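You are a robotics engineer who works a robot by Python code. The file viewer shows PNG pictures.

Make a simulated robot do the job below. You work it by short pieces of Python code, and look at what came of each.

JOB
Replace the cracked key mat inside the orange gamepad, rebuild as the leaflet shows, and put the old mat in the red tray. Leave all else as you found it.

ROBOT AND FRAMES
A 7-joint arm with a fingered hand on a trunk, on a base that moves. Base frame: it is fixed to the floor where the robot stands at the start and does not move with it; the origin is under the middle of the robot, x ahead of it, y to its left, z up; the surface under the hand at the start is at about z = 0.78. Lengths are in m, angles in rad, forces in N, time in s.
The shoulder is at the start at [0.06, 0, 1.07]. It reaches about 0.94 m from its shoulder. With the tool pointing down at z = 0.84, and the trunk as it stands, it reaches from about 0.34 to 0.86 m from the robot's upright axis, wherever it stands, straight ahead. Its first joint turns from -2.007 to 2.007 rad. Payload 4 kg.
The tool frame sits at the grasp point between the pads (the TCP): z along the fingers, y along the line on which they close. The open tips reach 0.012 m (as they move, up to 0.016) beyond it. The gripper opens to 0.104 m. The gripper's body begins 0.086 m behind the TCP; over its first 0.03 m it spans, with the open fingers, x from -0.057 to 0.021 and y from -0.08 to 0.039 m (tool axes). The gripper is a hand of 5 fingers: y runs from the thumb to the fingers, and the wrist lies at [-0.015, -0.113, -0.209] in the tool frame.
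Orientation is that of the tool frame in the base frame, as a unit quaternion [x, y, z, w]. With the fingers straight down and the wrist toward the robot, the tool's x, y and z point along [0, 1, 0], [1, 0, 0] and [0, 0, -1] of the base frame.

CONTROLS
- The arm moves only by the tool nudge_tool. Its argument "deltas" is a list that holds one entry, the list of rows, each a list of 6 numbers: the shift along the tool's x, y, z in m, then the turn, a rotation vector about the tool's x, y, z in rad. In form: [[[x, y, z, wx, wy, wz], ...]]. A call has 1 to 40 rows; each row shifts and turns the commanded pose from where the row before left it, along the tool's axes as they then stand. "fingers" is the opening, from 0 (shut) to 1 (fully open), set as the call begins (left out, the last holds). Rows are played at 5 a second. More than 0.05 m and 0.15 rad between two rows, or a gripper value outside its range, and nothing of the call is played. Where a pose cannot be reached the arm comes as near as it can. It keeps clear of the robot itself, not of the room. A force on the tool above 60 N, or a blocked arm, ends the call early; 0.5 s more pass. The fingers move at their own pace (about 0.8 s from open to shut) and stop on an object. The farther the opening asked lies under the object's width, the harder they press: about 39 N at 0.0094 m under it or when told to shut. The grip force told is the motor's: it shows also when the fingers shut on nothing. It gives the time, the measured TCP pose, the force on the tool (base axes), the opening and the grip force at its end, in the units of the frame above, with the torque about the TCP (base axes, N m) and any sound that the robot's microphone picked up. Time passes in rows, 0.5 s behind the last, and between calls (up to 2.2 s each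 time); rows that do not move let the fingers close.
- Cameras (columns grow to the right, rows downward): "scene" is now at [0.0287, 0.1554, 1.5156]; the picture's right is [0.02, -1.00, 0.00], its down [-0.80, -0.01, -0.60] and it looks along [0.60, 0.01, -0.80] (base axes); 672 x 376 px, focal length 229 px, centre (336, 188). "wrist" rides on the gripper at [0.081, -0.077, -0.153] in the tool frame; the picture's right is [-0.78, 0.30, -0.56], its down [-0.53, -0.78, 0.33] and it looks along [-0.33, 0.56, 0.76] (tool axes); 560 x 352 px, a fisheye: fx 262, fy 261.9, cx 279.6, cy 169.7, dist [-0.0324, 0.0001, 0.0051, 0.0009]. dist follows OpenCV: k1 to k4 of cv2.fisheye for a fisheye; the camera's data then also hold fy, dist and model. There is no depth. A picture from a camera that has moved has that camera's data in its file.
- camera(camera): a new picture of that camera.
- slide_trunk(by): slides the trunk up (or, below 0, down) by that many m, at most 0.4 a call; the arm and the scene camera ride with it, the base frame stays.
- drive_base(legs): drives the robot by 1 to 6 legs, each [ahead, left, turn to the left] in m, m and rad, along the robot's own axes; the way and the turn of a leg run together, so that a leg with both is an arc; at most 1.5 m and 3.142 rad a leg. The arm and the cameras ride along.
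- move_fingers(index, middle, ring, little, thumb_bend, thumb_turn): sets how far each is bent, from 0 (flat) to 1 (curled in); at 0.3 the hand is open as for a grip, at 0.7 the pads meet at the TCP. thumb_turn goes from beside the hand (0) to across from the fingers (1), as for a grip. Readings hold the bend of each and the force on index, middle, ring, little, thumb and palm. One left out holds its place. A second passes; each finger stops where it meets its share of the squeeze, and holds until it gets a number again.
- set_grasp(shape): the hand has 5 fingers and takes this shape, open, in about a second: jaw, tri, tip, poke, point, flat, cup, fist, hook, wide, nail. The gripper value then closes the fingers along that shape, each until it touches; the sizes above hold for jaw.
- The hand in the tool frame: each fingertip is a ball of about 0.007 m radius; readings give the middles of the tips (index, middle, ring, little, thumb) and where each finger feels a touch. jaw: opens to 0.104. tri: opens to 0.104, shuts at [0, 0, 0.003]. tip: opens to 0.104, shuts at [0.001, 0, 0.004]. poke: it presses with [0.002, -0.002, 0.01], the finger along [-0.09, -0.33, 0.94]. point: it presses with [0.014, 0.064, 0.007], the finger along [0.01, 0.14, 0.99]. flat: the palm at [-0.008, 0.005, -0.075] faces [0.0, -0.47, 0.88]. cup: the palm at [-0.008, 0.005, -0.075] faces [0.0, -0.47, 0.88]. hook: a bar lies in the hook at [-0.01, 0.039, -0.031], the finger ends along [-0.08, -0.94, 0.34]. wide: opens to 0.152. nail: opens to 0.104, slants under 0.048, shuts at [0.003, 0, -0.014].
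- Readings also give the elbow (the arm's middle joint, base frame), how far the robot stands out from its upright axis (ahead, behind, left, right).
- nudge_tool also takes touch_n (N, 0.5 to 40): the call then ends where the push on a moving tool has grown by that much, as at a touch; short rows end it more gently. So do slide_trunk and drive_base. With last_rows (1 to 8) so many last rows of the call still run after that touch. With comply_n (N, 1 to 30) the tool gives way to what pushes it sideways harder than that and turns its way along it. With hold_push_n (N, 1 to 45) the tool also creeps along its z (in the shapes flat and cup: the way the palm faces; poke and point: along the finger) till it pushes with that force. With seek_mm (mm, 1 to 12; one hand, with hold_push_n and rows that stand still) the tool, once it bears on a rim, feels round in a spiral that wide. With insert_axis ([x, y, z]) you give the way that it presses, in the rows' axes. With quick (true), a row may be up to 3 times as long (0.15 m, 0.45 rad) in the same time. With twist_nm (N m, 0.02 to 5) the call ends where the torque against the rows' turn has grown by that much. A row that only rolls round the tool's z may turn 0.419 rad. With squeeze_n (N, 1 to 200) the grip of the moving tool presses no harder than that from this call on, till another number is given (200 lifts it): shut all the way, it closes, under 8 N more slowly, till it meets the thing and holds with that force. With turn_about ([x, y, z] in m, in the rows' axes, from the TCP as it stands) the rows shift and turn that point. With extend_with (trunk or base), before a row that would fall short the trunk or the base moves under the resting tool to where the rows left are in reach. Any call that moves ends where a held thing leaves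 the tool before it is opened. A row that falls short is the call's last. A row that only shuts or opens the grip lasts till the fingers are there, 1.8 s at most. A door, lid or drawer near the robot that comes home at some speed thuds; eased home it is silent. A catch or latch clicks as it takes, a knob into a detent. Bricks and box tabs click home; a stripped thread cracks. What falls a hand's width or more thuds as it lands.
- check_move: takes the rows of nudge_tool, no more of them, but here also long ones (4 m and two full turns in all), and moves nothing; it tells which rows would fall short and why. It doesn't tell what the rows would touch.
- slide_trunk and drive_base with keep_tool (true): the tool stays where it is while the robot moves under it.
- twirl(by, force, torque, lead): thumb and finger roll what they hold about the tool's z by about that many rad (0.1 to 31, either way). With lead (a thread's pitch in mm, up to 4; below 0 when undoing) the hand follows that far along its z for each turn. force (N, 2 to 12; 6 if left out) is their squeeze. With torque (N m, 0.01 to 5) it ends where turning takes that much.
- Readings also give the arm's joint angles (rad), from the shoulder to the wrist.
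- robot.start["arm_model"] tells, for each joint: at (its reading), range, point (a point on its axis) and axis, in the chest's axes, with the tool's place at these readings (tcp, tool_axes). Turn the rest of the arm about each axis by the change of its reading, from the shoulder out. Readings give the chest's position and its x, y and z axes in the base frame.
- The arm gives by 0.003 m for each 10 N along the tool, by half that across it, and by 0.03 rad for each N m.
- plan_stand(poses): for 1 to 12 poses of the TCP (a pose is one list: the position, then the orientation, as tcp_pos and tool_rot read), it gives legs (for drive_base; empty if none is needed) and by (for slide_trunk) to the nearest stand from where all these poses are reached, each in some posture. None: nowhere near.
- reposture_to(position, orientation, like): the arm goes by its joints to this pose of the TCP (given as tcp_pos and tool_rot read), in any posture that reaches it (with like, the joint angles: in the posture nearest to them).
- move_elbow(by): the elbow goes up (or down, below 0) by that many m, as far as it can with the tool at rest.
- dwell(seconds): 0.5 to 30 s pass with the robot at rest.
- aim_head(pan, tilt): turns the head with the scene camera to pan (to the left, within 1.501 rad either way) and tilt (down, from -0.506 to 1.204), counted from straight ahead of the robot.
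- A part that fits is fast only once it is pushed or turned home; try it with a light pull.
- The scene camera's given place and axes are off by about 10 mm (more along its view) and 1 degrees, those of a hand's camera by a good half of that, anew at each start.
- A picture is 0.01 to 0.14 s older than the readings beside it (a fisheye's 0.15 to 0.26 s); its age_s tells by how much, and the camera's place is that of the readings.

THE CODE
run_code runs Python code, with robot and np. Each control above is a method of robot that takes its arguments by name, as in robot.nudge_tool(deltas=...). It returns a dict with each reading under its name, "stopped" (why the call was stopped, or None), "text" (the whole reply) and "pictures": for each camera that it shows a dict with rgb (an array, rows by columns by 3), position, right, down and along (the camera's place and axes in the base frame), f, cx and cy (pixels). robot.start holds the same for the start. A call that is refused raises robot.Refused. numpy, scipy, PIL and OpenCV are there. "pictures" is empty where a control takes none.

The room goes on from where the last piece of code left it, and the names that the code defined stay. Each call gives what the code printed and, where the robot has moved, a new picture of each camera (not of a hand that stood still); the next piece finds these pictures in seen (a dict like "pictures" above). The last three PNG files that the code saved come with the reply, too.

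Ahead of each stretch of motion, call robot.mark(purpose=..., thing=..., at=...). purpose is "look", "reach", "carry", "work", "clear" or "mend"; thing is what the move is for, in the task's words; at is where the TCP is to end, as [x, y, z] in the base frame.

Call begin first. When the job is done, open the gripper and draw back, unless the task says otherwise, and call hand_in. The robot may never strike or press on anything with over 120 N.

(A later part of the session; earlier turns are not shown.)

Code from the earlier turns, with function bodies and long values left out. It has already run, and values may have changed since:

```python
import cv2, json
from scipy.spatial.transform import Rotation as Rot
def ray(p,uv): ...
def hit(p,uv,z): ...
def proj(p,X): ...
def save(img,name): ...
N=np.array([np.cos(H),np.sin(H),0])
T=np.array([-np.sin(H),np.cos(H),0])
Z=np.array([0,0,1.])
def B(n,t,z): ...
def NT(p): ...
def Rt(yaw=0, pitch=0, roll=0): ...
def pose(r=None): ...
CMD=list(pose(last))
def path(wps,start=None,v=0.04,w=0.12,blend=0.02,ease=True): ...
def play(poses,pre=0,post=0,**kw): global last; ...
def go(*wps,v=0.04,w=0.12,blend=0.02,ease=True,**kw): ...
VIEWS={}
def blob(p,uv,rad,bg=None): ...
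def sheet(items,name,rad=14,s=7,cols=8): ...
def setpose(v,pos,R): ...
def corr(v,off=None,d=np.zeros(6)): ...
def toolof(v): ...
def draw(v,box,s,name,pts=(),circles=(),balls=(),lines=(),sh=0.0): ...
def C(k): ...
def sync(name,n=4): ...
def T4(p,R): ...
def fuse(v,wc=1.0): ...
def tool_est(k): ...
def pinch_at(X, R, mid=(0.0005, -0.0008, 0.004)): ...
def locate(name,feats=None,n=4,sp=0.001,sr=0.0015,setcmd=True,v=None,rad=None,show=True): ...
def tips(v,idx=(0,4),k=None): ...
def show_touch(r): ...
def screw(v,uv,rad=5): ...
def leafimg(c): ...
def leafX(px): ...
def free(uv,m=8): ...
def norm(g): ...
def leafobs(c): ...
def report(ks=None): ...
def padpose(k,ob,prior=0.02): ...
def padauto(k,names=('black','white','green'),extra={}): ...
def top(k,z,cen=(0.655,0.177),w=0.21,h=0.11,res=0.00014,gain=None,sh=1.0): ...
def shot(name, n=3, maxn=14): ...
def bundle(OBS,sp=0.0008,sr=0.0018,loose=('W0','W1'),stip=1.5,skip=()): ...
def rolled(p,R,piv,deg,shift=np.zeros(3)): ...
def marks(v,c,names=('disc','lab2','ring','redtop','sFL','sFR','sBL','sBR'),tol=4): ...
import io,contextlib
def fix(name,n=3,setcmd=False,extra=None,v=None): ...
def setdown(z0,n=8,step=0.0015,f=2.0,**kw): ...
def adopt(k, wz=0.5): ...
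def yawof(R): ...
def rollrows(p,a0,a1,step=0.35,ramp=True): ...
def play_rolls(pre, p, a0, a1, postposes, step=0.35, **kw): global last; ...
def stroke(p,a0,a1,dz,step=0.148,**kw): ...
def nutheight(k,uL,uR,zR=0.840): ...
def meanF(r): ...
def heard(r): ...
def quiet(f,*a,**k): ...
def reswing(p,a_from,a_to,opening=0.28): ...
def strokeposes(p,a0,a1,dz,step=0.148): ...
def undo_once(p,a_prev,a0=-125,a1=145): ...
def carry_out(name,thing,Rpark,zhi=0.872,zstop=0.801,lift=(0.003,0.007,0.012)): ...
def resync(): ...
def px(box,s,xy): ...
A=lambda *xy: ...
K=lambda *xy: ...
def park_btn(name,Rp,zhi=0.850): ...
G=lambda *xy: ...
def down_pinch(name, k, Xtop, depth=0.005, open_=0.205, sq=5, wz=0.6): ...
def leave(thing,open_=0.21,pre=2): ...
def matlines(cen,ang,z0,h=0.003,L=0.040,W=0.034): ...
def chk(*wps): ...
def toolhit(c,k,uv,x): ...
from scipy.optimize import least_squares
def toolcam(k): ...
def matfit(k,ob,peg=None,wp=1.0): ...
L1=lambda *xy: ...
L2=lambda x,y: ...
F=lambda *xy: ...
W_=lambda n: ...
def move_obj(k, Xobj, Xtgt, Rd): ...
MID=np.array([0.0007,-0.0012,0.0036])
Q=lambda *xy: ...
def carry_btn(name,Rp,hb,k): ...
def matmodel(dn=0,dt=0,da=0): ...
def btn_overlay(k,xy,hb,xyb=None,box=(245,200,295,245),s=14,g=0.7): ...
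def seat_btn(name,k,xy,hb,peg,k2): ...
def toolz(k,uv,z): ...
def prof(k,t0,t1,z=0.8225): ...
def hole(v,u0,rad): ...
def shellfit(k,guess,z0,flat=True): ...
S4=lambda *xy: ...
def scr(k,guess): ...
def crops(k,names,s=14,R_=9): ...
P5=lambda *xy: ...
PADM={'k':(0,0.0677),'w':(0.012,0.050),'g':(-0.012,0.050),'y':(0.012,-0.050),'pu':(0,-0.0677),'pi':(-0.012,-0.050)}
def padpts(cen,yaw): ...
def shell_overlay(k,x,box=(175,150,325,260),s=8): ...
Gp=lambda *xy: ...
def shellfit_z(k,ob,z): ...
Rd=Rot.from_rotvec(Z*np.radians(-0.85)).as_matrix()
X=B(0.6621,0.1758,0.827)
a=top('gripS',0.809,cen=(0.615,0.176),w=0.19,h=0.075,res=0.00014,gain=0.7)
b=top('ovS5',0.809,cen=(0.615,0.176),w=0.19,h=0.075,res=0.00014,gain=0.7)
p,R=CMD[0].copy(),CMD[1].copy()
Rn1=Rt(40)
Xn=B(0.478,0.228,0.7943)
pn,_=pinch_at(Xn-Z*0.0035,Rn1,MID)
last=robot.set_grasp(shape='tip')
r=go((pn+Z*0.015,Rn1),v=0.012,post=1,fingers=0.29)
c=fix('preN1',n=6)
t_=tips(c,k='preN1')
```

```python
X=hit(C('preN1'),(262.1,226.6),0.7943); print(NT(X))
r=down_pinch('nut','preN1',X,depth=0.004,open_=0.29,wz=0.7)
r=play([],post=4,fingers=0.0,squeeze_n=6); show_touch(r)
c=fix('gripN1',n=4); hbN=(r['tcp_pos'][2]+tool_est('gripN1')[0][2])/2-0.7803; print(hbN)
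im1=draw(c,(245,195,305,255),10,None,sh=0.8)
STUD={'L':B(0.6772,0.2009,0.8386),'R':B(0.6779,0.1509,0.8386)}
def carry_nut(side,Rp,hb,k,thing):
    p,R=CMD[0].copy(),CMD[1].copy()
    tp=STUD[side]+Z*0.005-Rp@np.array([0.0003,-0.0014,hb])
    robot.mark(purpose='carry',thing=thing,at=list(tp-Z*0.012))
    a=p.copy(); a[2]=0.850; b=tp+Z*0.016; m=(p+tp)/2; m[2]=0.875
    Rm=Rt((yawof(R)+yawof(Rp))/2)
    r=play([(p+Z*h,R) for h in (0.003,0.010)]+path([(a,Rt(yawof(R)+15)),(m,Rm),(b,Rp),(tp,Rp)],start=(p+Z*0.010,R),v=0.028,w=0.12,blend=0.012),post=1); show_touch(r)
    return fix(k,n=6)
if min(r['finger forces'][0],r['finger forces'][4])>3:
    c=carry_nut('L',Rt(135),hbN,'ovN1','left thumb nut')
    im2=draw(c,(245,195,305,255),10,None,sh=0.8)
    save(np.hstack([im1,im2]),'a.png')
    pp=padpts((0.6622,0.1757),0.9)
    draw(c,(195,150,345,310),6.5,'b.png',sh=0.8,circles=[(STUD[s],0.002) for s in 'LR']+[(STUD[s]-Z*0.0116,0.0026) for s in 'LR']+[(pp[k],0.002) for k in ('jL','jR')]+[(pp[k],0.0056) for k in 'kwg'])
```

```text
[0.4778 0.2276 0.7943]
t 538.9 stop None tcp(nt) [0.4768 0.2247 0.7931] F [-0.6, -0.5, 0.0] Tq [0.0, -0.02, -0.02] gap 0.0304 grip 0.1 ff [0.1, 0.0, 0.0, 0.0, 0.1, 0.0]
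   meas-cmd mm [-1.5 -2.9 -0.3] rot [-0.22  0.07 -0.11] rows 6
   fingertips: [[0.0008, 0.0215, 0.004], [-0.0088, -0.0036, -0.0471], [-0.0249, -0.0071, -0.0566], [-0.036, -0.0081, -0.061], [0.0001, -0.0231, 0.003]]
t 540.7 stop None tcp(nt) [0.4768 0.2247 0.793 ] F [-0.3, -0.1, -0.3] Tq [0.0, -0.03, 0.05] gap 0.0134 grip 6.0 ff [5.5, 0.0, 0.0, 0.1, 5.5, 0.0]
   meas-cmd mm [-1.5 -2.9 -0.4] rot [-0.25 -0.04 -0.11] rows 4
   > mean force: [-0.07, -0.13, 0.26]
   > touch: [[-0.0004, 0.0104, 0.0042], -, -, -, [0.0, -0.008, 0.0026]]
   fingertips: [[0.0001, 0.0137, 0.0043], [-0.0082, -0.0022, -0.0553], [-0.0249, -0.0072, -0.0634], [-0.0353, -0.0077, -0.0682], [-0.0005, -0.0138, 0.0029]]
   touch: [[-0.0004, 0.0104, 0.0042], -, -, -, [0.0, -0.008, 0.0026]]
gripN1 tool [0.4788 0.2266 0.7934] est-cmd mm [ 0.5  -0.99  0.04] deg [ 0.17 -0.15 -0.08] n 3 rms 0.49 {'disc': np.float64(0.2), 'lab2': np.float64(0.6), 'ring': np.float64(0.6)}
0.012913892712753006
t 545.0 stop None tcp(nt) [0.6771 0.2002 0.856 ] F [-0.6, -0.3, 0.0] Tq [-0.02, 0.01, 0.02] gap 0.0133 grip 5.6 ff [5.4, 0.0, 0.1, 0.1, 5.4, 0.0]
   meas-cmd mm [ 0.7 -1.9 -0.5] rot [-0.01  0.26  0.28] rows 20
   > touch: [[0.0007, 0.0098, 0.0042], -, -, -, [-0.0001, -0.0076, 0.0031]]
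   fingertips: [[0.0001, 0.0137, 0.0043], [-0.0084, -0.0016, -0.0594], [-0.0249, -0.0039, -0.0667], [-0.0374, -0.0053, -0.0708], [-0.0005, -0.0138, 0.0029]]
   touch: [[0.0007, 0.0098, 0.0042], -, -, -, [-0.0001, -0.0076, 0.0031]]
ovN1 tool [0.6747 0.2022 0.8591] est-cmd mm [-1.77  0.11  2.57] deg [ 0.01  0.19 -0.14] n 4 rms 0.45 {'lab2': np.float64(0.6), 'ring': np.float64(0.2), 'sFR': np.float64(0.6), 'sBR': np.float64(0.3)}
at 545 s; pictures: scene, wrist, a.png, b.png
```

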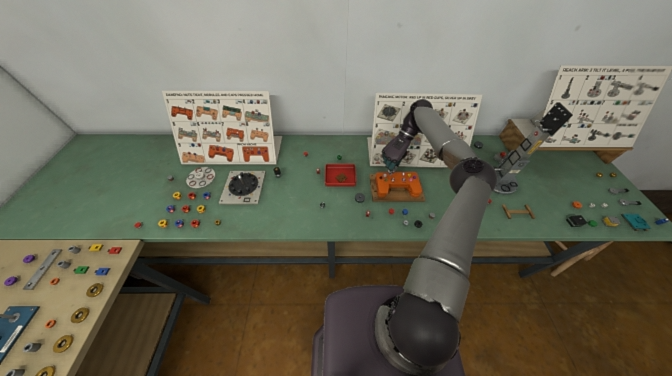

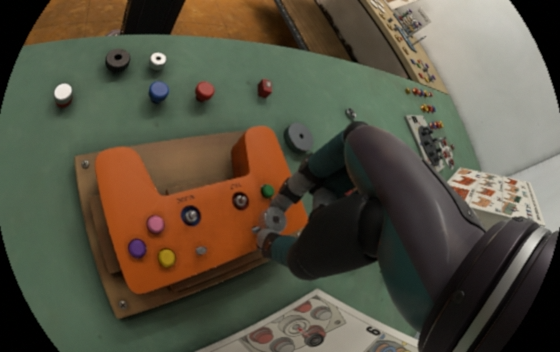

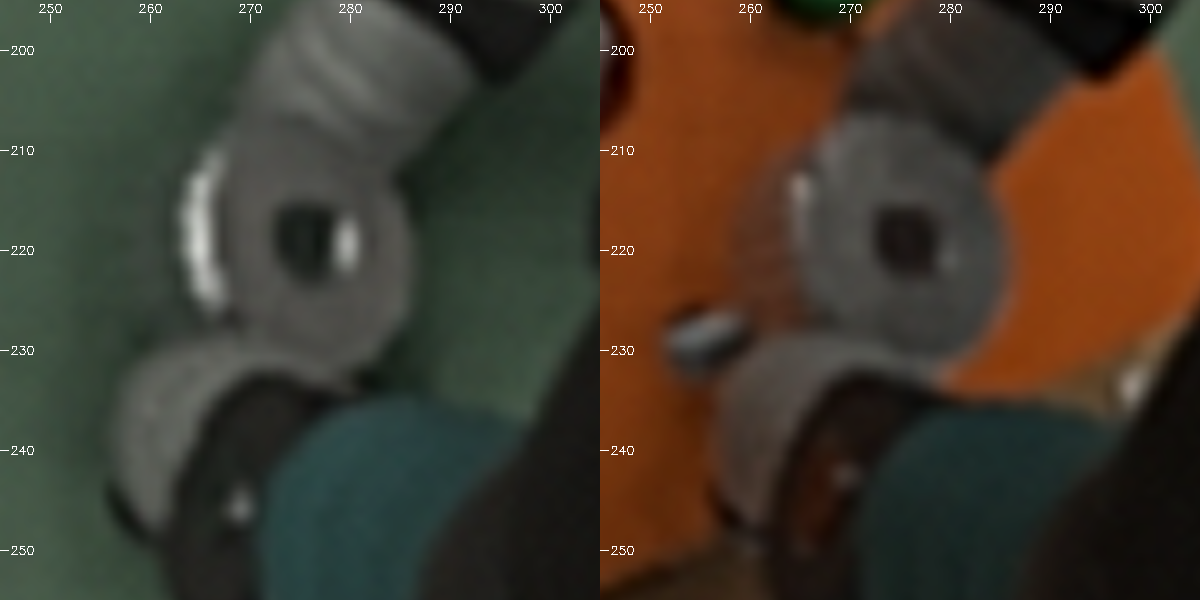

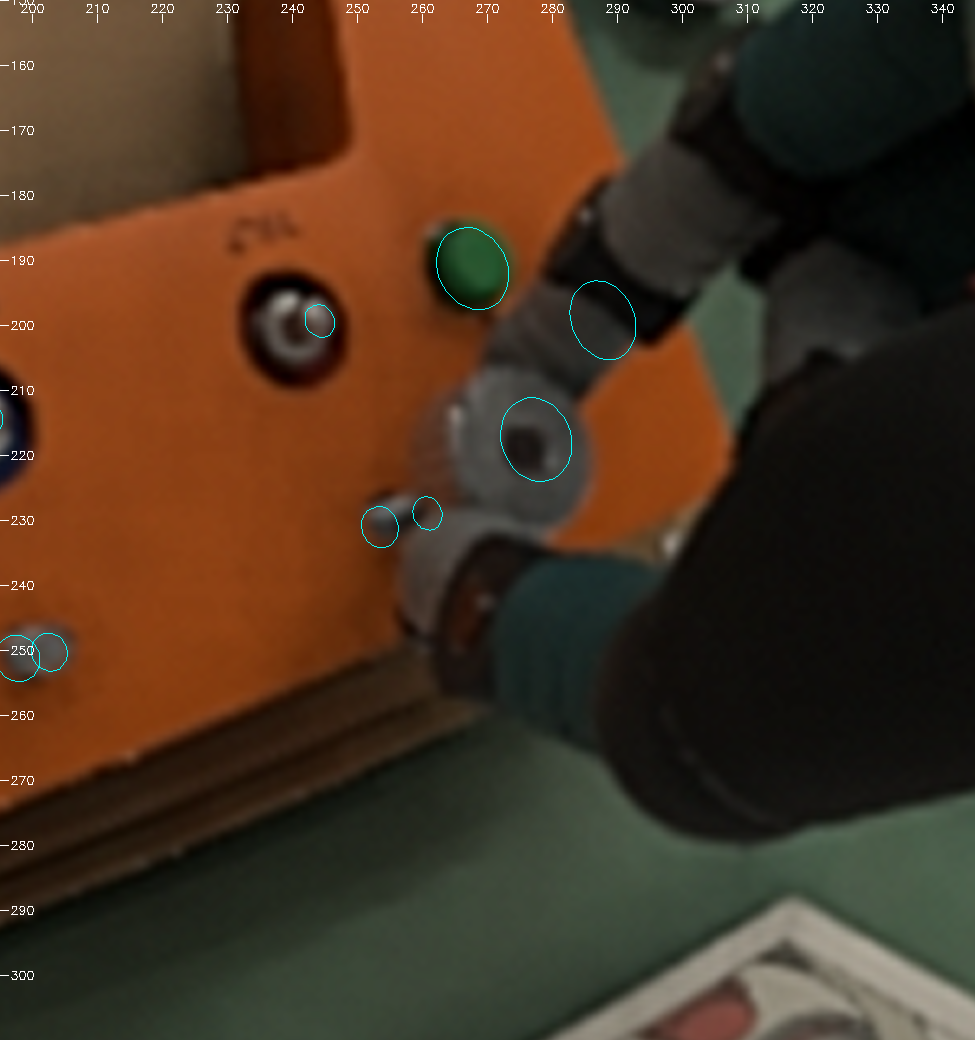

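```python
c=C('ovN1'); v=VIEWS['ovN1']
pp=padpts((0.6622,0.1757),0.9)
im=draw(c,(120,180,290,280),8,None,sh=0.8,circles=[(STUD[s],0.002) for s in 'LR']+[(pp[k]*[1,1,0]+Z*0.8265,0.0075) for k in ('jL','jR')]+[(pp[k],0.0056) for k in ('y','pu','pi','g')])
save((255*(im/255.)**0.7).astype(np.uint8),'a.png')
print('nut',toolz('ovN1',(276.0,219.2),hbN-0.014))
for z_ in (0.856,0.8575,0.859): print(z_,toolz('ovN1',(254.2,229.6),z_-0.827))
```

```text
nut [ 0.0007  0.0006 -0.0011]
0.856 [ 0.0002 -0.0026  0.029 ]
0.8575 [-0.0004 -0.002   0.0305]
0.859 [-0.0011 -0.0014  0.032 ]
at 545 s; pictures: a.png
```

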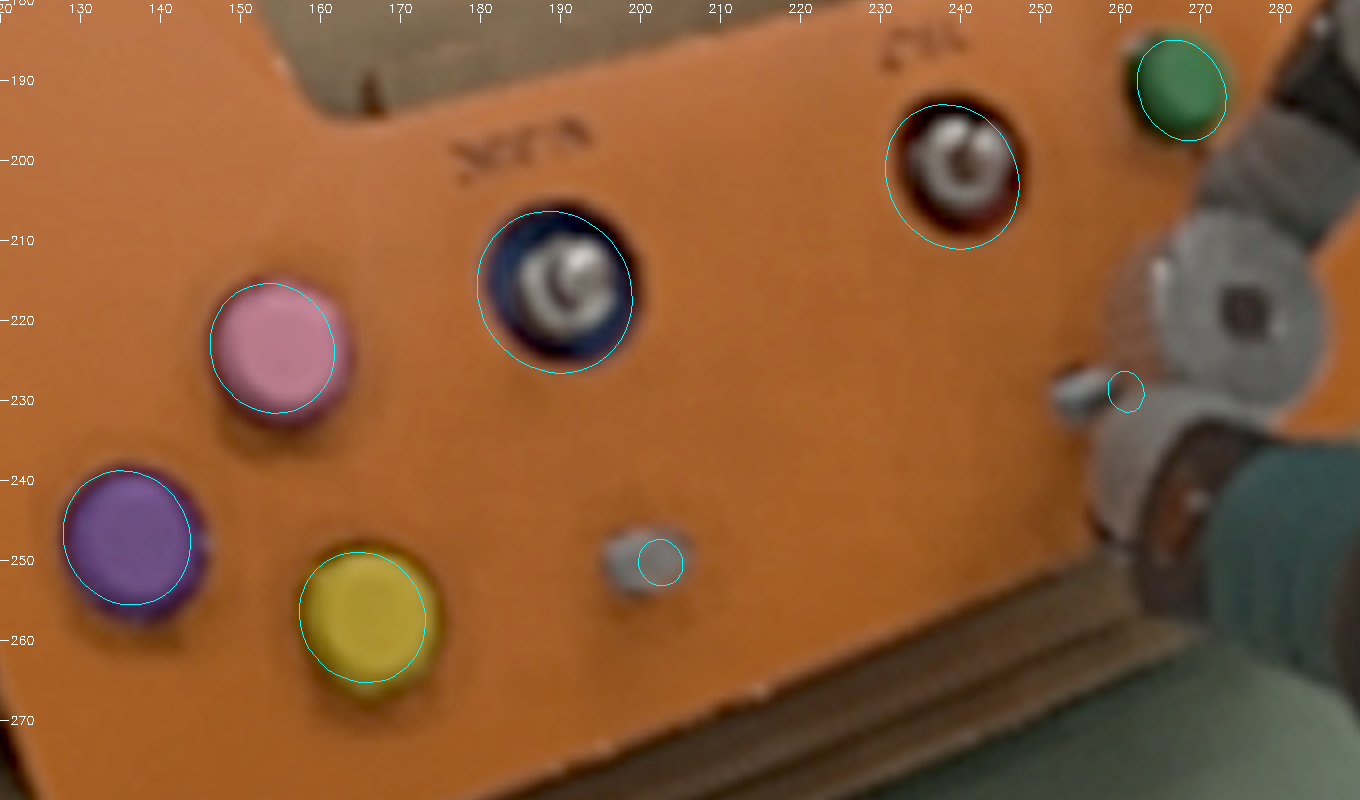

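```python
PF={'sL':(0.015,0.025,0),'sR':(0.015,-0.025,0),'sLt':(0.015,0.025,0.0116),'sRt':(0.015,-0.025,0.0116),'jL':(-0.0105,0.022,-0.0003),'jR':(-0.0105,-0.022,-0.0003)}
PF.update({k:(m[0],m[1],0.003) for k,m in PADM.items()})
def padfit(k,ob,zprior=0.827,wz=0.3):
    c=C(k)
    def P(x,n):
        a=x[3]; u=N*np.cos(a)+T*np.sin(a); w=np.cross(Z,u); m=PF[n]; return B(*x[:3])+u*m[0]+w*m[1]+Z*m[2]
    s=least_squares(lambda x: np.r_[np.concatenate([proj(c,P(x,n))-np.array(u) for n,u in ob.items()]),(x[2]-zprior)*1000*wz],[0.662,0.176,0.827,0.01],x_scale=[1e-3]*3+[0.01])
    print(k,s.x[:3].round(4),'yaw %.2f'%np.degrees(s.x[3]),s.fun.round(1)); return s.x,{n:P(s.x,n) for n in PF}
A8=lambda *xy: px((120,180),8,xy)
x,Pp=padfit('ovN1',{'sL':(254.2,229.6),'sR':A8(632,564),'sRt':A8(666,556),'jL':A8(958,165),'jR':A8(563,283),'g':A8(1187,85),'pi':A8(283,347),'pu':A8(135,540),'y':A8(370,618)})
pe,Re=tool_est('ovN1'); print('stud in tool',Re.T@(Pp['sL']-pe), toolz('ovN1',(254.2,229.6),pe[2]-x[2]))
```

```text
ovN1 [0.6619 0.1764 0.8275] yaw 1.37 [-0.   0.1 -0.3 -0.1  0.4 -0.1  0.2  0.5 -0.1  0.6 -0.1 -0.4 -0.4 -0.   0.  -0.2  0.3 -0.2  0.2]
stud in tool [-0.0009 -0.0016  0.0316] [-0.0009 -0.0016  0.0316]
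at 545 s; pictures: none, as the robot has not moved
```

```python
R=CMD[1].copy(); p=CMD[0]+R@np.array([-0.0016,-0.0022,0]); z0=last['tcp_pos'][2]
r=play([(p-Z*x,R) for x in [0.001,0.0035]+list(0.0035+0.0014*np.arange(1,12))],touch_n=1.6); show_touch(r)
if r['stopped']: CMD[0]=np.array([p[0],p[1],r['tcp_pos'][2]])
print('sank',z0-r['tcp_pos'][2])
c=fix('inN1',n=6)
save((255*(draw(c,(225,180,305,260),11,None,sh=0.8)/255.)**0.7).astype(np.uint8),'a.png')
```

```text
t 547.8 stop stopped in row 12: the force on the tool changed by as much as was asked; the commanded pose now lies on the row's line, as far along as the tool got tcp(nt) [0.6782 0.2008 0.8417] F [-0.4, 0.7, -0.9] Tq [0.0, 0.02, 0.01] gap 0.0132 grip 6.1 ff [5.4, 0.1, 0.0, 0.0, 5.4, 0.0]
   meas-cmd mm [0. 0. 0.] rot [-0.01  0.26  0.28] rows 13
   > touch: [[0.0002, 0.0094, 0.0047], -, -, -, [-0.0003, -0.0083, 0.0034]]
   > stopped in row 12: the force on the tool changed by as much as was asked; the commanded pose now lies on the row's line, as far along as the tool got
   fingertips: [[0.0001, 0.0137, 0.0043], [-0.0081, -0.0031, -0.0594], [-0.0249, -0.0039, -0.0667], [-0.0374, -0.0053, -0.0708], [-0.0005, -0.0138, 0.0029]]
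   touch: [[0.0002, 0.0094, 0.0047], -, -, -, [-0.0003, -0.0083, 0.0034]]
sank 0.01429999999999998
inN1 tool [0.6775 0.2025 0.8425] est-cmd mm [-1.6   0.8   0.75] deg [-0.03  0.15 -0.21] n 4 rms 0.38 {'lab2': np.float64(0.5), 'ring': np.float64(0.2), 'sFR': np.float64(0.4), 'sBR': np.float64(0.4)}
at 548 s; pictures: scene, wrist, a.png
```

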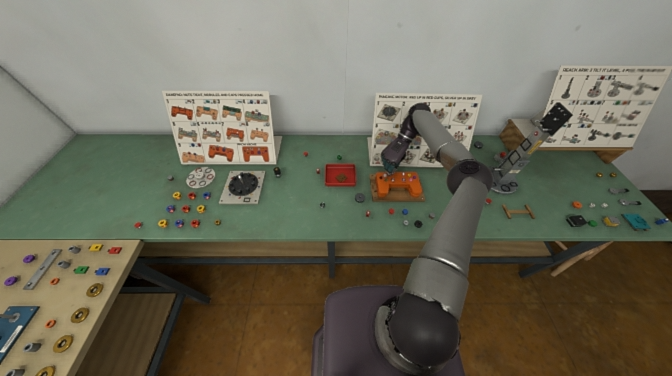

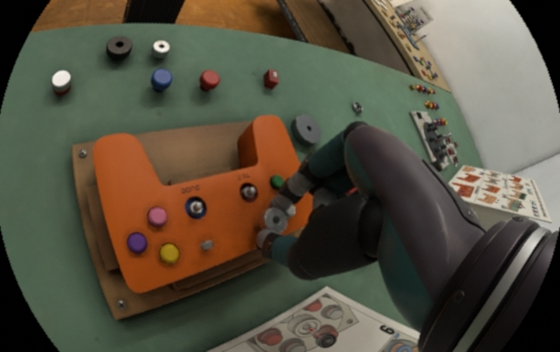

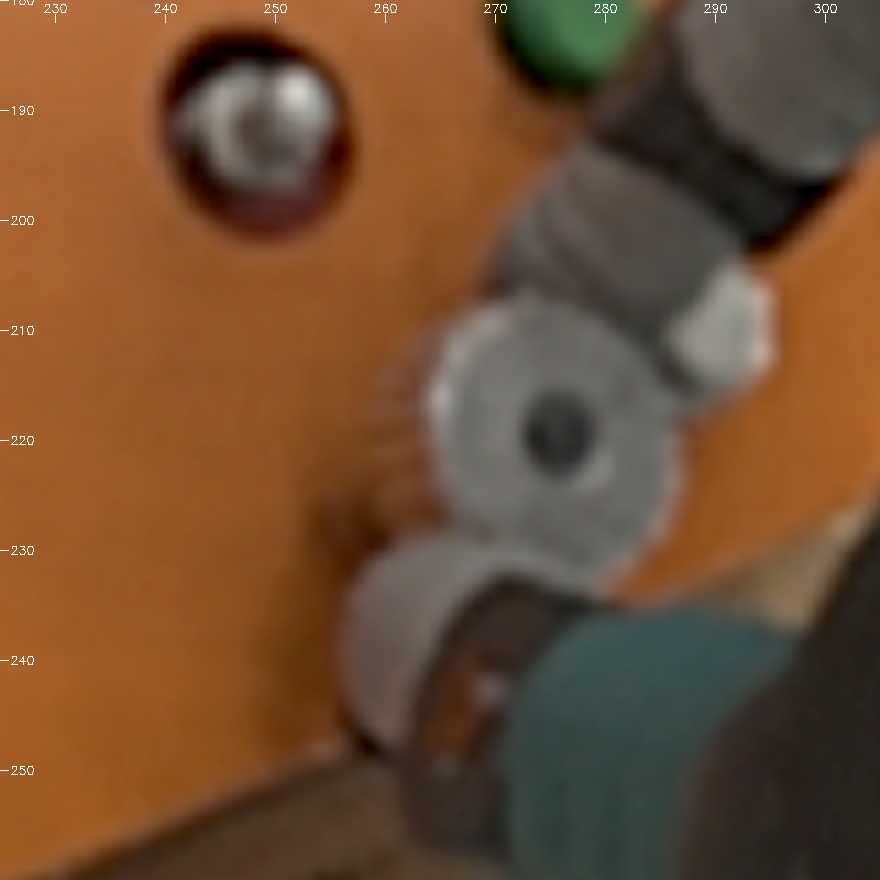

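```python
def screwposes(A0,A1,off,a0,a1,dz,step=0.147):
    n=int(np.ceil(abs(np.radians(a1-a0))/step)); wt=np.r_[0.45,np.ones(n-1),0.55,0.2]; s=np.cumsum(wt)/wt.sum(); out=[]
    for x in s:
        R=Rt(a0+(a1-a0)*x); f=min(1,x*3.5); out.append((A0*(1-f)+A1*f-R@np.array([off[0],off[1],0])+Z*dz*x,R))
    return out
R=CMD[1].copy(); offN=(0.0007,0.0006)
A0=CMD[0]+R@np.array([offN[0],offN[1],0]); A1=B(0.6774,0.2014,A0[2]); print(NT(A0))
robot.mark(purpose='work',thing='left thumb nut',at=list(A1))
r=play(screwposes(A0,A1,offN,135,-135,0.0),pre=1,post=2,hold_push_n=2); show_touch(r)
c=fix('sc1',n=6)
save((255*(draw(c,(205,160,325,280),8,None,sh=0.8)/255.)**0.7).astype(np.uint8),'a.png')
```

```text
[0.6782 0.2016 0.8417]
t 555.6 stop None tcp(nt) [0.6777 0.2024 0.8395] F [1.0, -2.0, 2.6] Tq [-0.04, -0.01, 0.01] gap 0.0123 grip 5.9 ff [6.6, 0.1, 0.1, 0.0, 5.9, 0.1]
   meas-cmd mm [ 0.3  0.1 -2.2] rot [-0.16  0.28  0.1 ] rows 38
   > mean force: [-0.2, -0.53, 2.97]
   > touch: [[-0.0001, 0.0098, 0.0037], -, -, -, [0.0007, -0.008, 0.0031]]
   fingertips: [[0.0001, 0.0137, 0.0043], [-0.0081, -0.0031, -0.0594], [-0.0249, -0.0039, -0.0667], [-0.0374, -0.0053, -0.0708], [0.0009, -0.0142, 0.0032]]
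   touch: [[-0.0001, 0.0098, 0.0037], -, -, -, [0.0007, -0.008, 0.0031]]
sc1 tool [0.6765 0.2015 0.84  ] est-cmd mm [-0.87 -0.8  -1.66] deg [-0.21 -0.03 -0.04] n 2 rms 0.18 {'disc': np.float64(0.2), 'sBR': np.float64(0.1)}
at 556 s; pictures: scene, wrist, a.png
```

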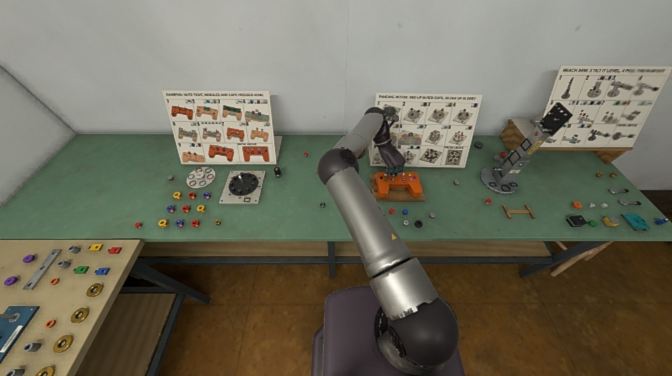

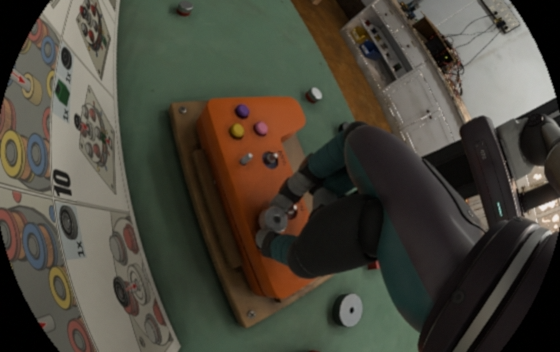

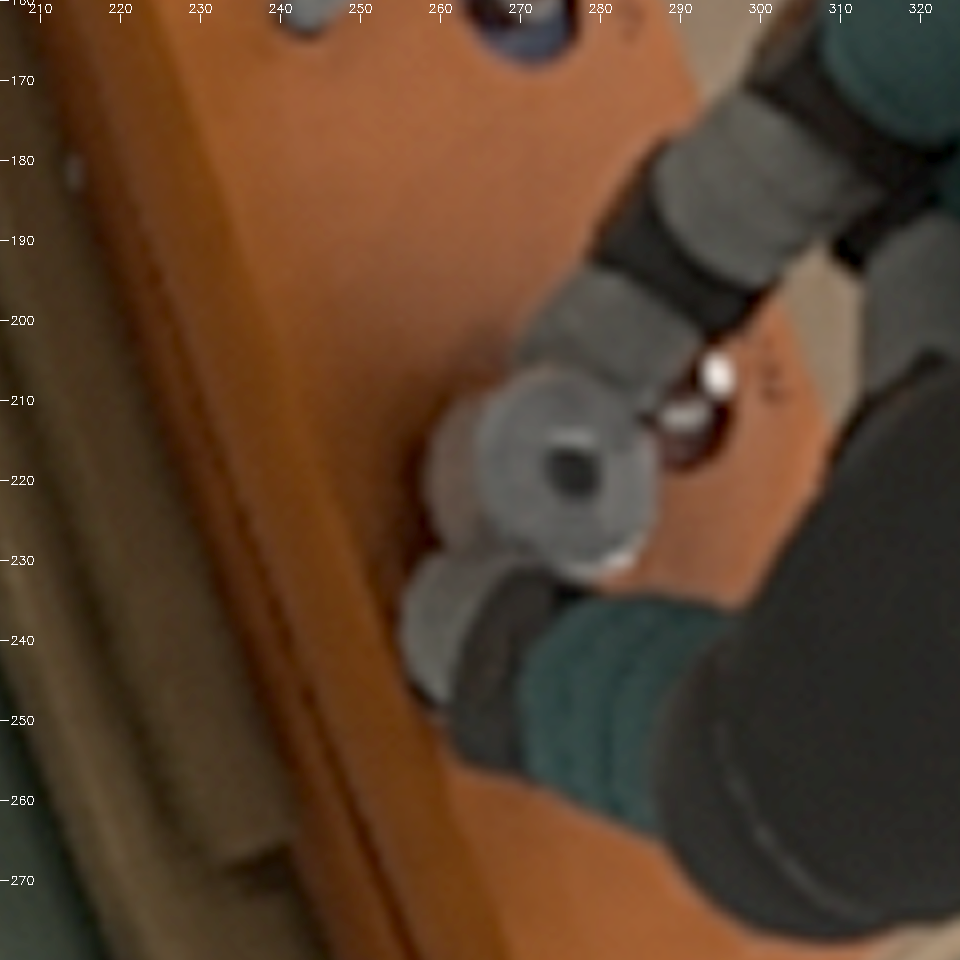

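```python
ims=[]
for k in ['sc1','atNR','atNL2','s4']:
    ims.append((255*(draw(C(k),(225,130,315,255),5.5,None,sh=0.8)/255.)**0.7).astype(np.uint8)); print(k,NT(tool_est(k)[0]))
save(np.hstack(ims[:2]),'a.png'); save(np.hstack(ims[2:]),'b.png')
def axis_z(k,uv,ax):
    c=C(k); d=ray(c,uv)[0]; o=c['position']; t=((ax-o)[:2]@d[:2])/(d[:2]@d[:2]); X=o+d*t; return X[2],np.linalg.norm((X-ax)[:2])
save((255*(draw(C('sc1'),(215,95,305,240),7,None,sh=0.8)/255.)**0.7).astype(np.uint8),'c.png')
```

```text
sc1 [0.6765 0.2015 0.84  ]
atNR [0.6779 0.1519 0.8413]
atNL2 [0.6773 0.2022 0.8424]
s4 [0.6782 0.1527 0.8447]
at 556 s; pictures: a.png, b.png, c.png
```

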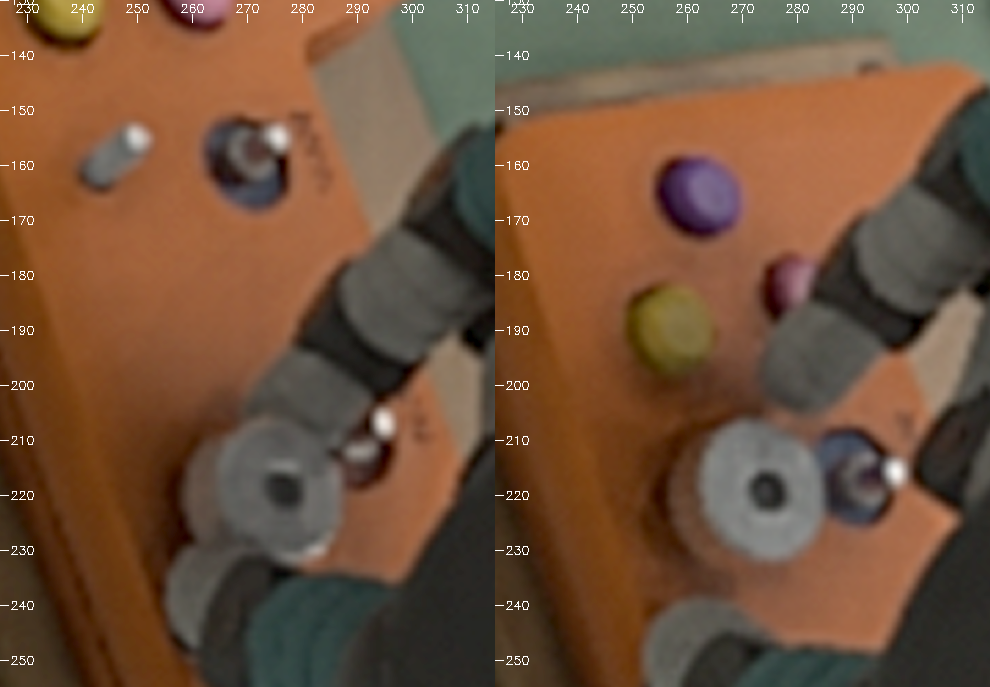

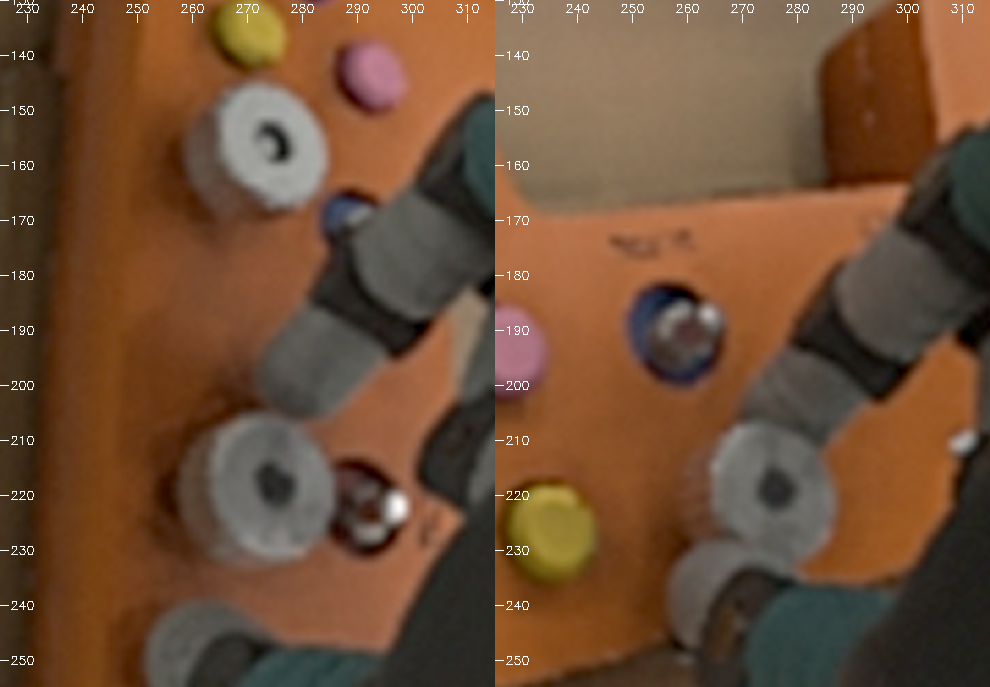

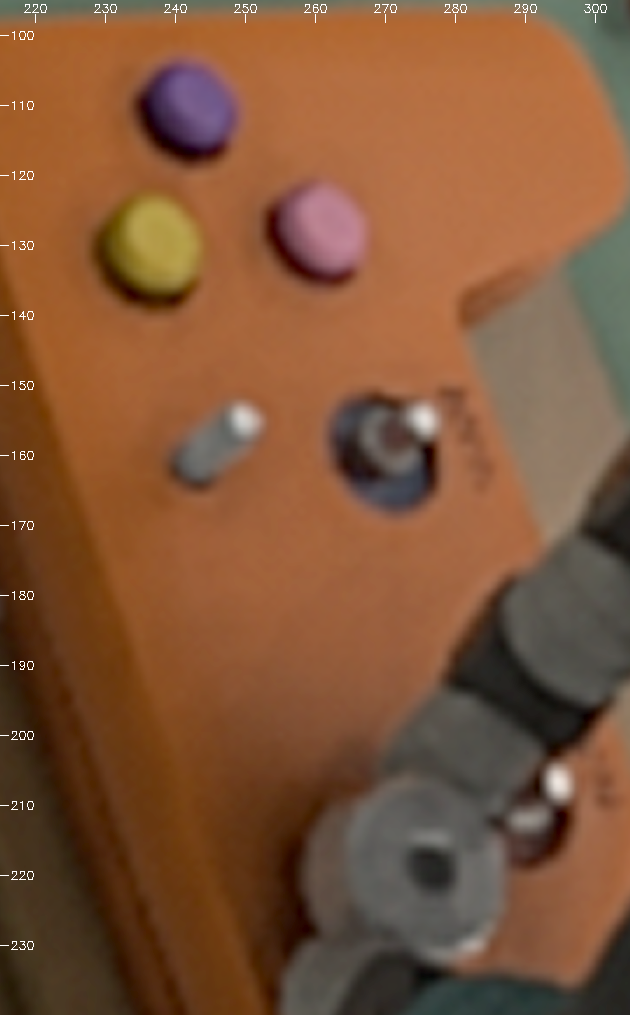

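```python
x,Pp=padfit('sc1',{'sR':(242.5,161.5),'sRt':(249.8,154.9),'jR':(270,159.6),'y':(236.9,129.2),'pi':(261.4,127.3),'pu':(242.5,109.8),'jL':(289.3,211)},wz=0.5)
z_,e=axis_z('sc1',(276.1,218.8),Pp['sL']); print('now: nut top above shell',(z_-x[2])*1000,e*1000)
x,Pp=padfit('atNR',{'jR':(289.7,216.5),'y':(257.4,188.6),'pu':(262.9,164.8),'pi':(281,181.8)},wz=0.5)
z_,e=axis_z('atNR',(274.3,219.2),Pp['sR']); print('tight: nut top above shell',(z_-x[2])*1000,e*1000)
x,Pp=padfit('atNL2',{'jL':(290.5,222),'y':(271,135.3),'pi':(293.3,143.2)},wz=0.5)
for n,u in (('sR',(274.3,156.2)),('sL',(274.8,218.3))):
    z_,e=axis_z('atNL2',u,Pp[n]); print(n,(z_-x[2])*1000,e*1000)
```

```text
sc1 [0.6636 0.176  0.8287] yaw 1.35 [ 0.  -0.2 -0.   0.6 -0.5 -0.   0.3  0.7  0.  -0.2  0.4 -0.2 -0.4 -0.6  0.8]
now: nut top above shell 14.726171325482929 0.990994403787028
atNR [0.6634 0.1748 0.827 ] yaw 0.58 [-0.2 -0.3  0.2  0.1 -0.4 -0.4  0.4  0.5 -0. ]
tight: nut top above shell 14.347958191445187 0.622091220497287
atNL2 [0.6632 0.1751 0.8268] yaw 0.95 [ 0.   0.1  0.  -0.1 -0.  -0.1 -0.1]
sR 13.01296708659505 0.2902598359149544
sL 15.068132663683453 0.18310146703018107
at 556 s; pictures: none, as the robot has not moved
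```

```python
offN=(0.0004,0.0)
def tcp_at(A,a): R=Rt(a); return A-R@np.array([offN[0],offN[1],0]),R
def regrip(A,a0=135,opening=0.28,lift=0.011):
    p,R=CMD[0].copy(),CMD[1].copy(); a=yawof(R); hi=A+Z*lift; p0,R0=tcp_at(A,a0)
    return play_rolls([(p,R),(p+Z*0.001,R),(p+Z*0.006,R),(hi,R)],hi,a,a0,[(p0+Z*0.006,R0),(p0+Z*0.001,R0),(p0,R0)],fingers=opening)
def tighten(A,a0=135,a1=-135,sq=7,tw=0.08,dz=-0.0007):
    r=play([],post=3,fingers=0.0,squeeze_n=sq)
    r=play(screwposes(A,A,offN,a0,a1,dz),post=2,twist_nm=tw)
    if r['stopped']:
        a=yawof(pose(r)[1]); CMD[0],CMD[1]=tcp_at(A+Z*dz*(a0-a)/(a0-a1),a)
    print('yaw now %.0f'%yawof(pose(r)[1]),heard(r)); return r
CMD[0][2]=0.8385
AL=B(0.6776,0.2016,0.8410)
r=regrip(AL)
c=fix('rg1',n=4); im1=draw(c,(235,175,315,255),7,None,sh=0.8)
if not r['stopped'] and abs(r['wrist_force'][2])<2.5:
    r=tighten(AL)
    c=fix('sc2',n=4); im2=draw(c,(235,175,315,255),7,None,sh=0.8)
    save((255*(np.hstack([im1,im2])/255.)**0.7).astype(np.uint8),'a.png')
```

```text
t 561.5 stop None tcp(nt) [0.6783 0.2003 0.8404] F [0.4, 0.0, 1.4] Tq [-0.01, 0.01, -0.03] gap 0.0287 grip 0.1 ff [0.1, 0.1, 0.0, 0.1, 0.0, 0.1]
   meas-cmd [ 0.4 -1.6 -0.6] yaw 135.0 []
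rg1 tool [0.6762 0.2036 0.8435] est-cmd mm [-1.64  1.76  2.55] deg [ 0.17  0.12 -0.09] n 4 rms 0.49 {'lab2': np.float64(0.8), 'ring': np.float64(0.2), 'sFR': np.float64(0.4), 'sBR': np.float64(0.4)}
t 563.5 stop None tcp(nt) [0.6785 0.1998 0.8399] F [0.7, 0.4, 0.8] Tq [0.0, 0.02, 0.0] gap 0.012 grip 6.8 ff [6.5, 0.0, 0.0, 0.1, 7.1, 0.0]
   meas-cmd mm [ 0.7 -2.1 -1.1] rot [-0.1  -0.06  0.12] rows 3
   > mean force: [0.62, 0.14, 0.21]
   > touch: [[0.001, 0.0082, 0.0039], -, -, -, [0.0, -0.009, 0.0026]]
t 571.7 stop None tcp(nt) [0.6764 0.2013 0.8403] F [1.3, 1.5, 0.6] Tq [0.03, -0.01, 0.04] gap 0.0129 grip 7.2 ff [5.7, 0.1, 0.0, 0.1, 7.7, 0.0]
   meas-cmd mm [-0.9 -0.6  0. ] rot [-0.02  0.36 -0.26] rows 37
   > mean force: [0.55, 0.48, 0.06]
   > touch: [[0.0016, 0.0075, 0.0038], -, -, -, [0.0011, -0.01, 0.0025]]
yaw now -135 []
sc2 tool [0.6755 0.2013 0.8416] est-cmd mm [-1.84 -0.62  1.26] deg [-0.16 -0.11  0.09] n 2 rms 0.15 {'disc': np.float64(0.1), 'sBR': np.float64(0.2)}
at 572 s; pictures: scene, wrist, a.png
```

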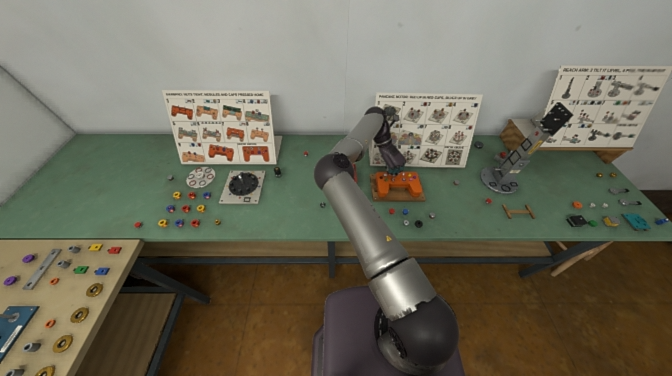

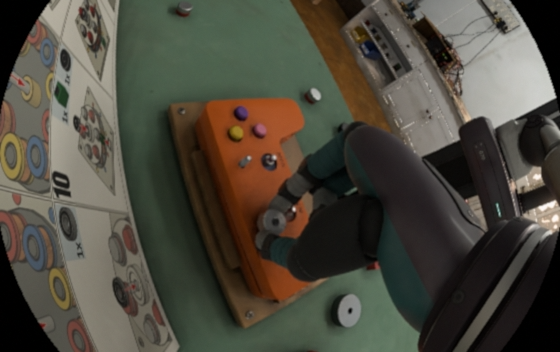

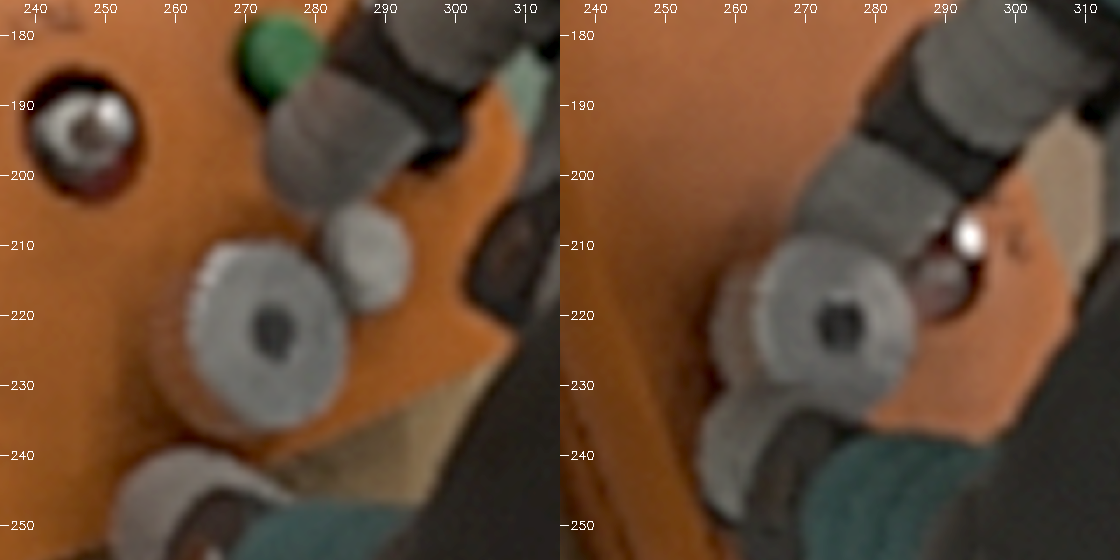

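```python
print(last['fingertips'][0],last['fingertips'][4])
ref={'sR':(242.5,161.5),'sRt':(249.8,154.9),'jR':(270,159.6),'y':(236.9,129.2),'pi':(261.4,127.3),'pu':(242.5,109.8)}
def track(k0,k1,u,R_=9,pred=None):
    a=VIEWS[k0]['rgb'].astype(np.float32); b=VIEWS[k1]['rgb'].astype(np.float32); s=4
    def cut(im,u,R_): return cv2.warpAffine(im,np.array([[1/s,0,u[0]-R_],[0,1/s,u[1]-R_]]),(2*R_*s+1,2*R_*s+1),flags=cv2.INTER_CUBIC|cv2.WARP_INVERSE_MAP)
    pred=u if pred is None else pred
    m=cv2.matchTemplate(cut(b,pred,R_+6),cut(a,u,R_),cv2.TM_CCOEFF_NORMED); j=np.unravel_index(m.argmax(),m.shape)
    def sub(f0,f1,f2): return 0.5*(f0-f2)/(f0-2*f1+f2)
    y,x=j; dx=sub(*m[y,x-1:x+2]) if 0<x<m.shape[1]-1 else 0; dy=sub(*m[y-1:y+2,x]) if 0<y<m.shape[0]-1 else 0
    return np.array(pred)+np.array([x+dx,y+dy])/s-6
def nutz(k,k0='sc1',ref=ref,u0=(276.1,218.8),side='sL'):
    ob={n:track(k0,k,u) for n,u in ref.items()}
    with contextlib.redirect_stdout(io.StringIO()): x,Pp=padfit(k,ob,wz=0.5)
    u=track(k0,k,u0,R_=8); z_,e=axis_z(k,u,Pp[side]); print(k,'pad',x[:3].round(4),'yaw %.2f'%np.degrees(x[3]),'nut px',u.round(1),'top above shell %.2f (miss %.2f)'%((z_-x[2])*1000,e*1000))
nutz('sc1'); nutz('sc2')
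```

```text
[0.001, 0.0132, 0.0043] [0.0, -0.0153, 0.0035]
sc1 pad [0.6628 0.1755 0.8277] yaw 1.45 nut px [276.1 218.8] top above shell 14.60 (miss 0.51)
sc2 pad [0.6627 0.1764 0.8279] yaw 1.88 nut px [274.4 220.9] top above shell 13.98 (miss 0.79)
at 572 s; pictures: none, as the robot has not moved
```

```python
AL=B(0.6779,0.2017,0.8402)
r=regrip(AL)
if not r['stopped'] and abs(r['wrist_force'][2])<2.5:
    r=tighten(AL,tw=0.075)
    print(r['fingertips'][0],r['fingertips'][4])
    c=fix('sc3',n=4); im2=draw(c,(235,175,315,255),7,None,sh=0.8)
    save((255*(im2/255.)**0.7).astype(np.uint8),'a.png')
    if not r['stopped']: nutz('sc3')
```

```text
t 578.3 stop None tcp(nt) [0.677  0.2002 0.8411] F [0.2, -0.7, 0.1] Tq [0.02, 0.01, 0.0] gap 0.0287 grip 0.1 ff [0.0, 0.0, 0.0, 0.2, 0.1, 0.0]
   meas-cmd [-1.2 -1.8  0.9] yaw 135.0 []
t 580.3 stop None tcp(nt) [0.6769 0.2002 0.8411] F [0.0, -0.4, -0.4] Tq [-0.01, 0.02, 0.0] gap 0.0122 grip 7.2 ff [6.4, 0.0, 0.1, 0.0, 6.6, 0.0]
   meas-cmd mm [-1.3 -1.8  0.9] rot [0.04 0.16 0.02] rows 3
   > mean force: [-0.07, -0.18, 0.06]
   > touch: [[-0.0008, 0.0085, 0.0041], -, -, -, [0.0011, -0.0086, 0.0033]]
t 588.4 stop None tcp(nt) [0.6759 0.201  0.841 ] F [1.0, -0.7, -0.4] Tq [0.04, -0.01, 0.01] gap 0.0151 grip 7.3 ff [6.1, 0.1, 0.0, 0.0, 6.9, 0.0]
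   meas-cmd mm [-1.8 -1.   1.5] rot [-0.05  0.25 -0.01] rows 37
   > mean force: [1.07, -0.07, 0.32]
   > touch: [[0.0004, 0.0076, 0.0023], -, -, -, [0.0006, -0.0102, 0.0023]]
yaw now -135 []
[0.0013, 0.0124, 0.0024] [0.0002, -0.0146, 0.004]
sc3 tool [0.6753 0.2011 0.8416] est-cmd mm [-2.32 -0.86  2.08] deg [-0.11 -0.04 -0.01] n 2 rms 0.10 {'disc': np.float64(0.0), 'sBR': np.float64(0.1)}
sc3 pad [0.6628 0.1767 0.8279] yaw 2.11 nut px [273.8 221.8] top above shell 13.29 (miss 0.82)
at 588 s; pictures: scene, wrist, a.png
```

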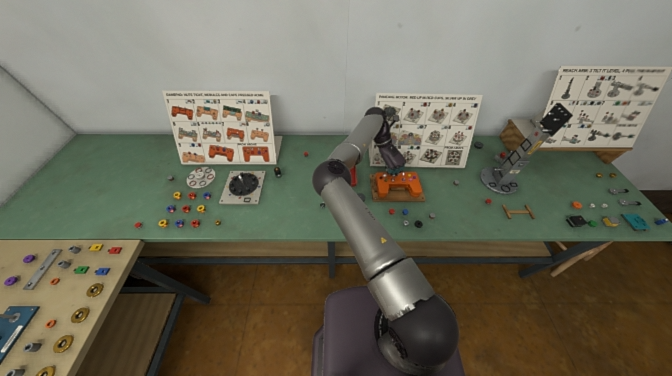

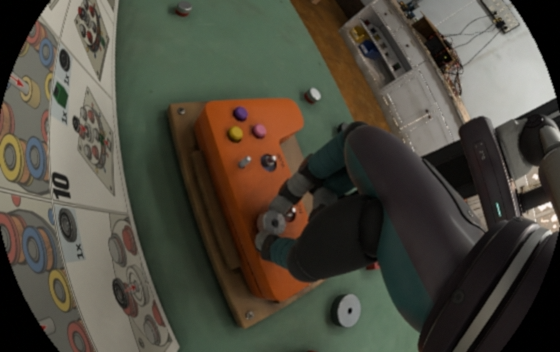

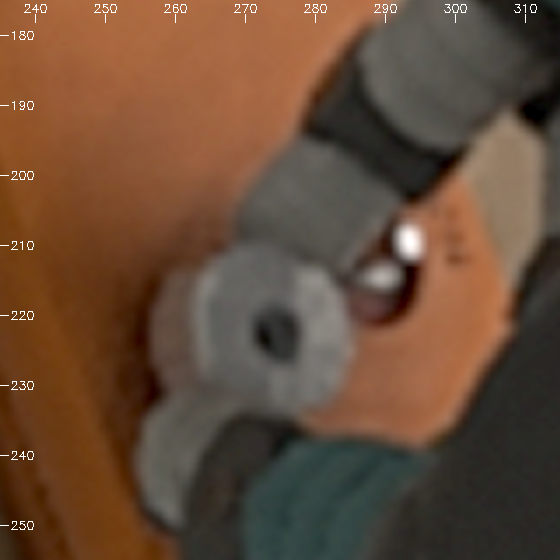

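```python
AL=B(0.6783,0.2019,0.8396)
r=regrip(AL)
if not r['stopped'] and abs(r['wrist_force'][2])<2.5:
    r=tighten(AL,tw=0.075)
    print(r['fingertips'][0],r['fingertips'][4])
    c=fix('sc4',n=4); im2=draw(c,(235,175,315,255),7,None,sh=0.8)
    save((255*(im2/255.)**0.7).astype(np.uint8),'a.png')
    if not r['stopped']: nutz('sc4')
```

```text
t 595.4 stop None tcp(nt) [0.6762 0.2009 0.841 ] F [-0.1, -0.2, 0.1] Tq [-0.01, 0.0, 0.0] gap 0.0303 grip 0.0 ff [0.0, 0.0, 0.0, 0.1, 0.0, 0.0]
   meas-cmd [-2.3 -1.3  1.4] yaw 135.0 []
t 597.6 stop None tcp(nt) [0.6763 0.2009 0.841 ] F [-0.2, -0.2, 0.2] Tq [0.03, 0.0, 0.04] gap 0.0144 grip 7.7 ff [5.7, 0.0, 0.0, 0.0, 5.9, 0.0]
   meas-cmd mm [-2.2 -1.3  1.4] rot [ 0.06 -0.1   0.02] rows 3
   > mean force: [0.2, 0.0, -0.04]
   > touch: [[-0.0006, 0.0095, 0.0039], -, -, -, [0.0003, -0.008, 0.0033]]
t 606.0 stop None tcp(nt) [0.6753 0.1995 0.842 ] F [0.2, 1.4, 0.4] Tq [0.01, 0.01, 0.0] gap 0.0142 grip 6.9 ff [5.4, 0.1, 0.1, 0.0, 7.2, 0.0]
   meas-cmd mm [-2.8 -2.7  3.1] rot [-0.13  0.39 -0.12] rows 37
   > mean force: [0.84, 0.86, 0.03]
   > touch: [[-0.0007, 0.0078, 0.0041], -, -, -, [0.0006, -0.0099, 0.0029]]
yaw now -135 []
[0.0014, 0.0134, 0.0033] [-0.0015, -0.0153, 0.0024]
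sc4 tool [0.6748 0.2007 0.8412] est-cmd mm [-3.22 -1.52  2.33] deg [-0.18 -0.09  0.07] n 2 rms 0.12 {'disc': np.float64(0.1), 'sBR': np.float64(0.2)}
sc4 pad [0.6625 0.1757 0.8277] yaw 1.58 nut px [273.  221.2] top above shell 13.09 (miss 0.76)
at 606 s; pictures: scene, wrist, a.png
```

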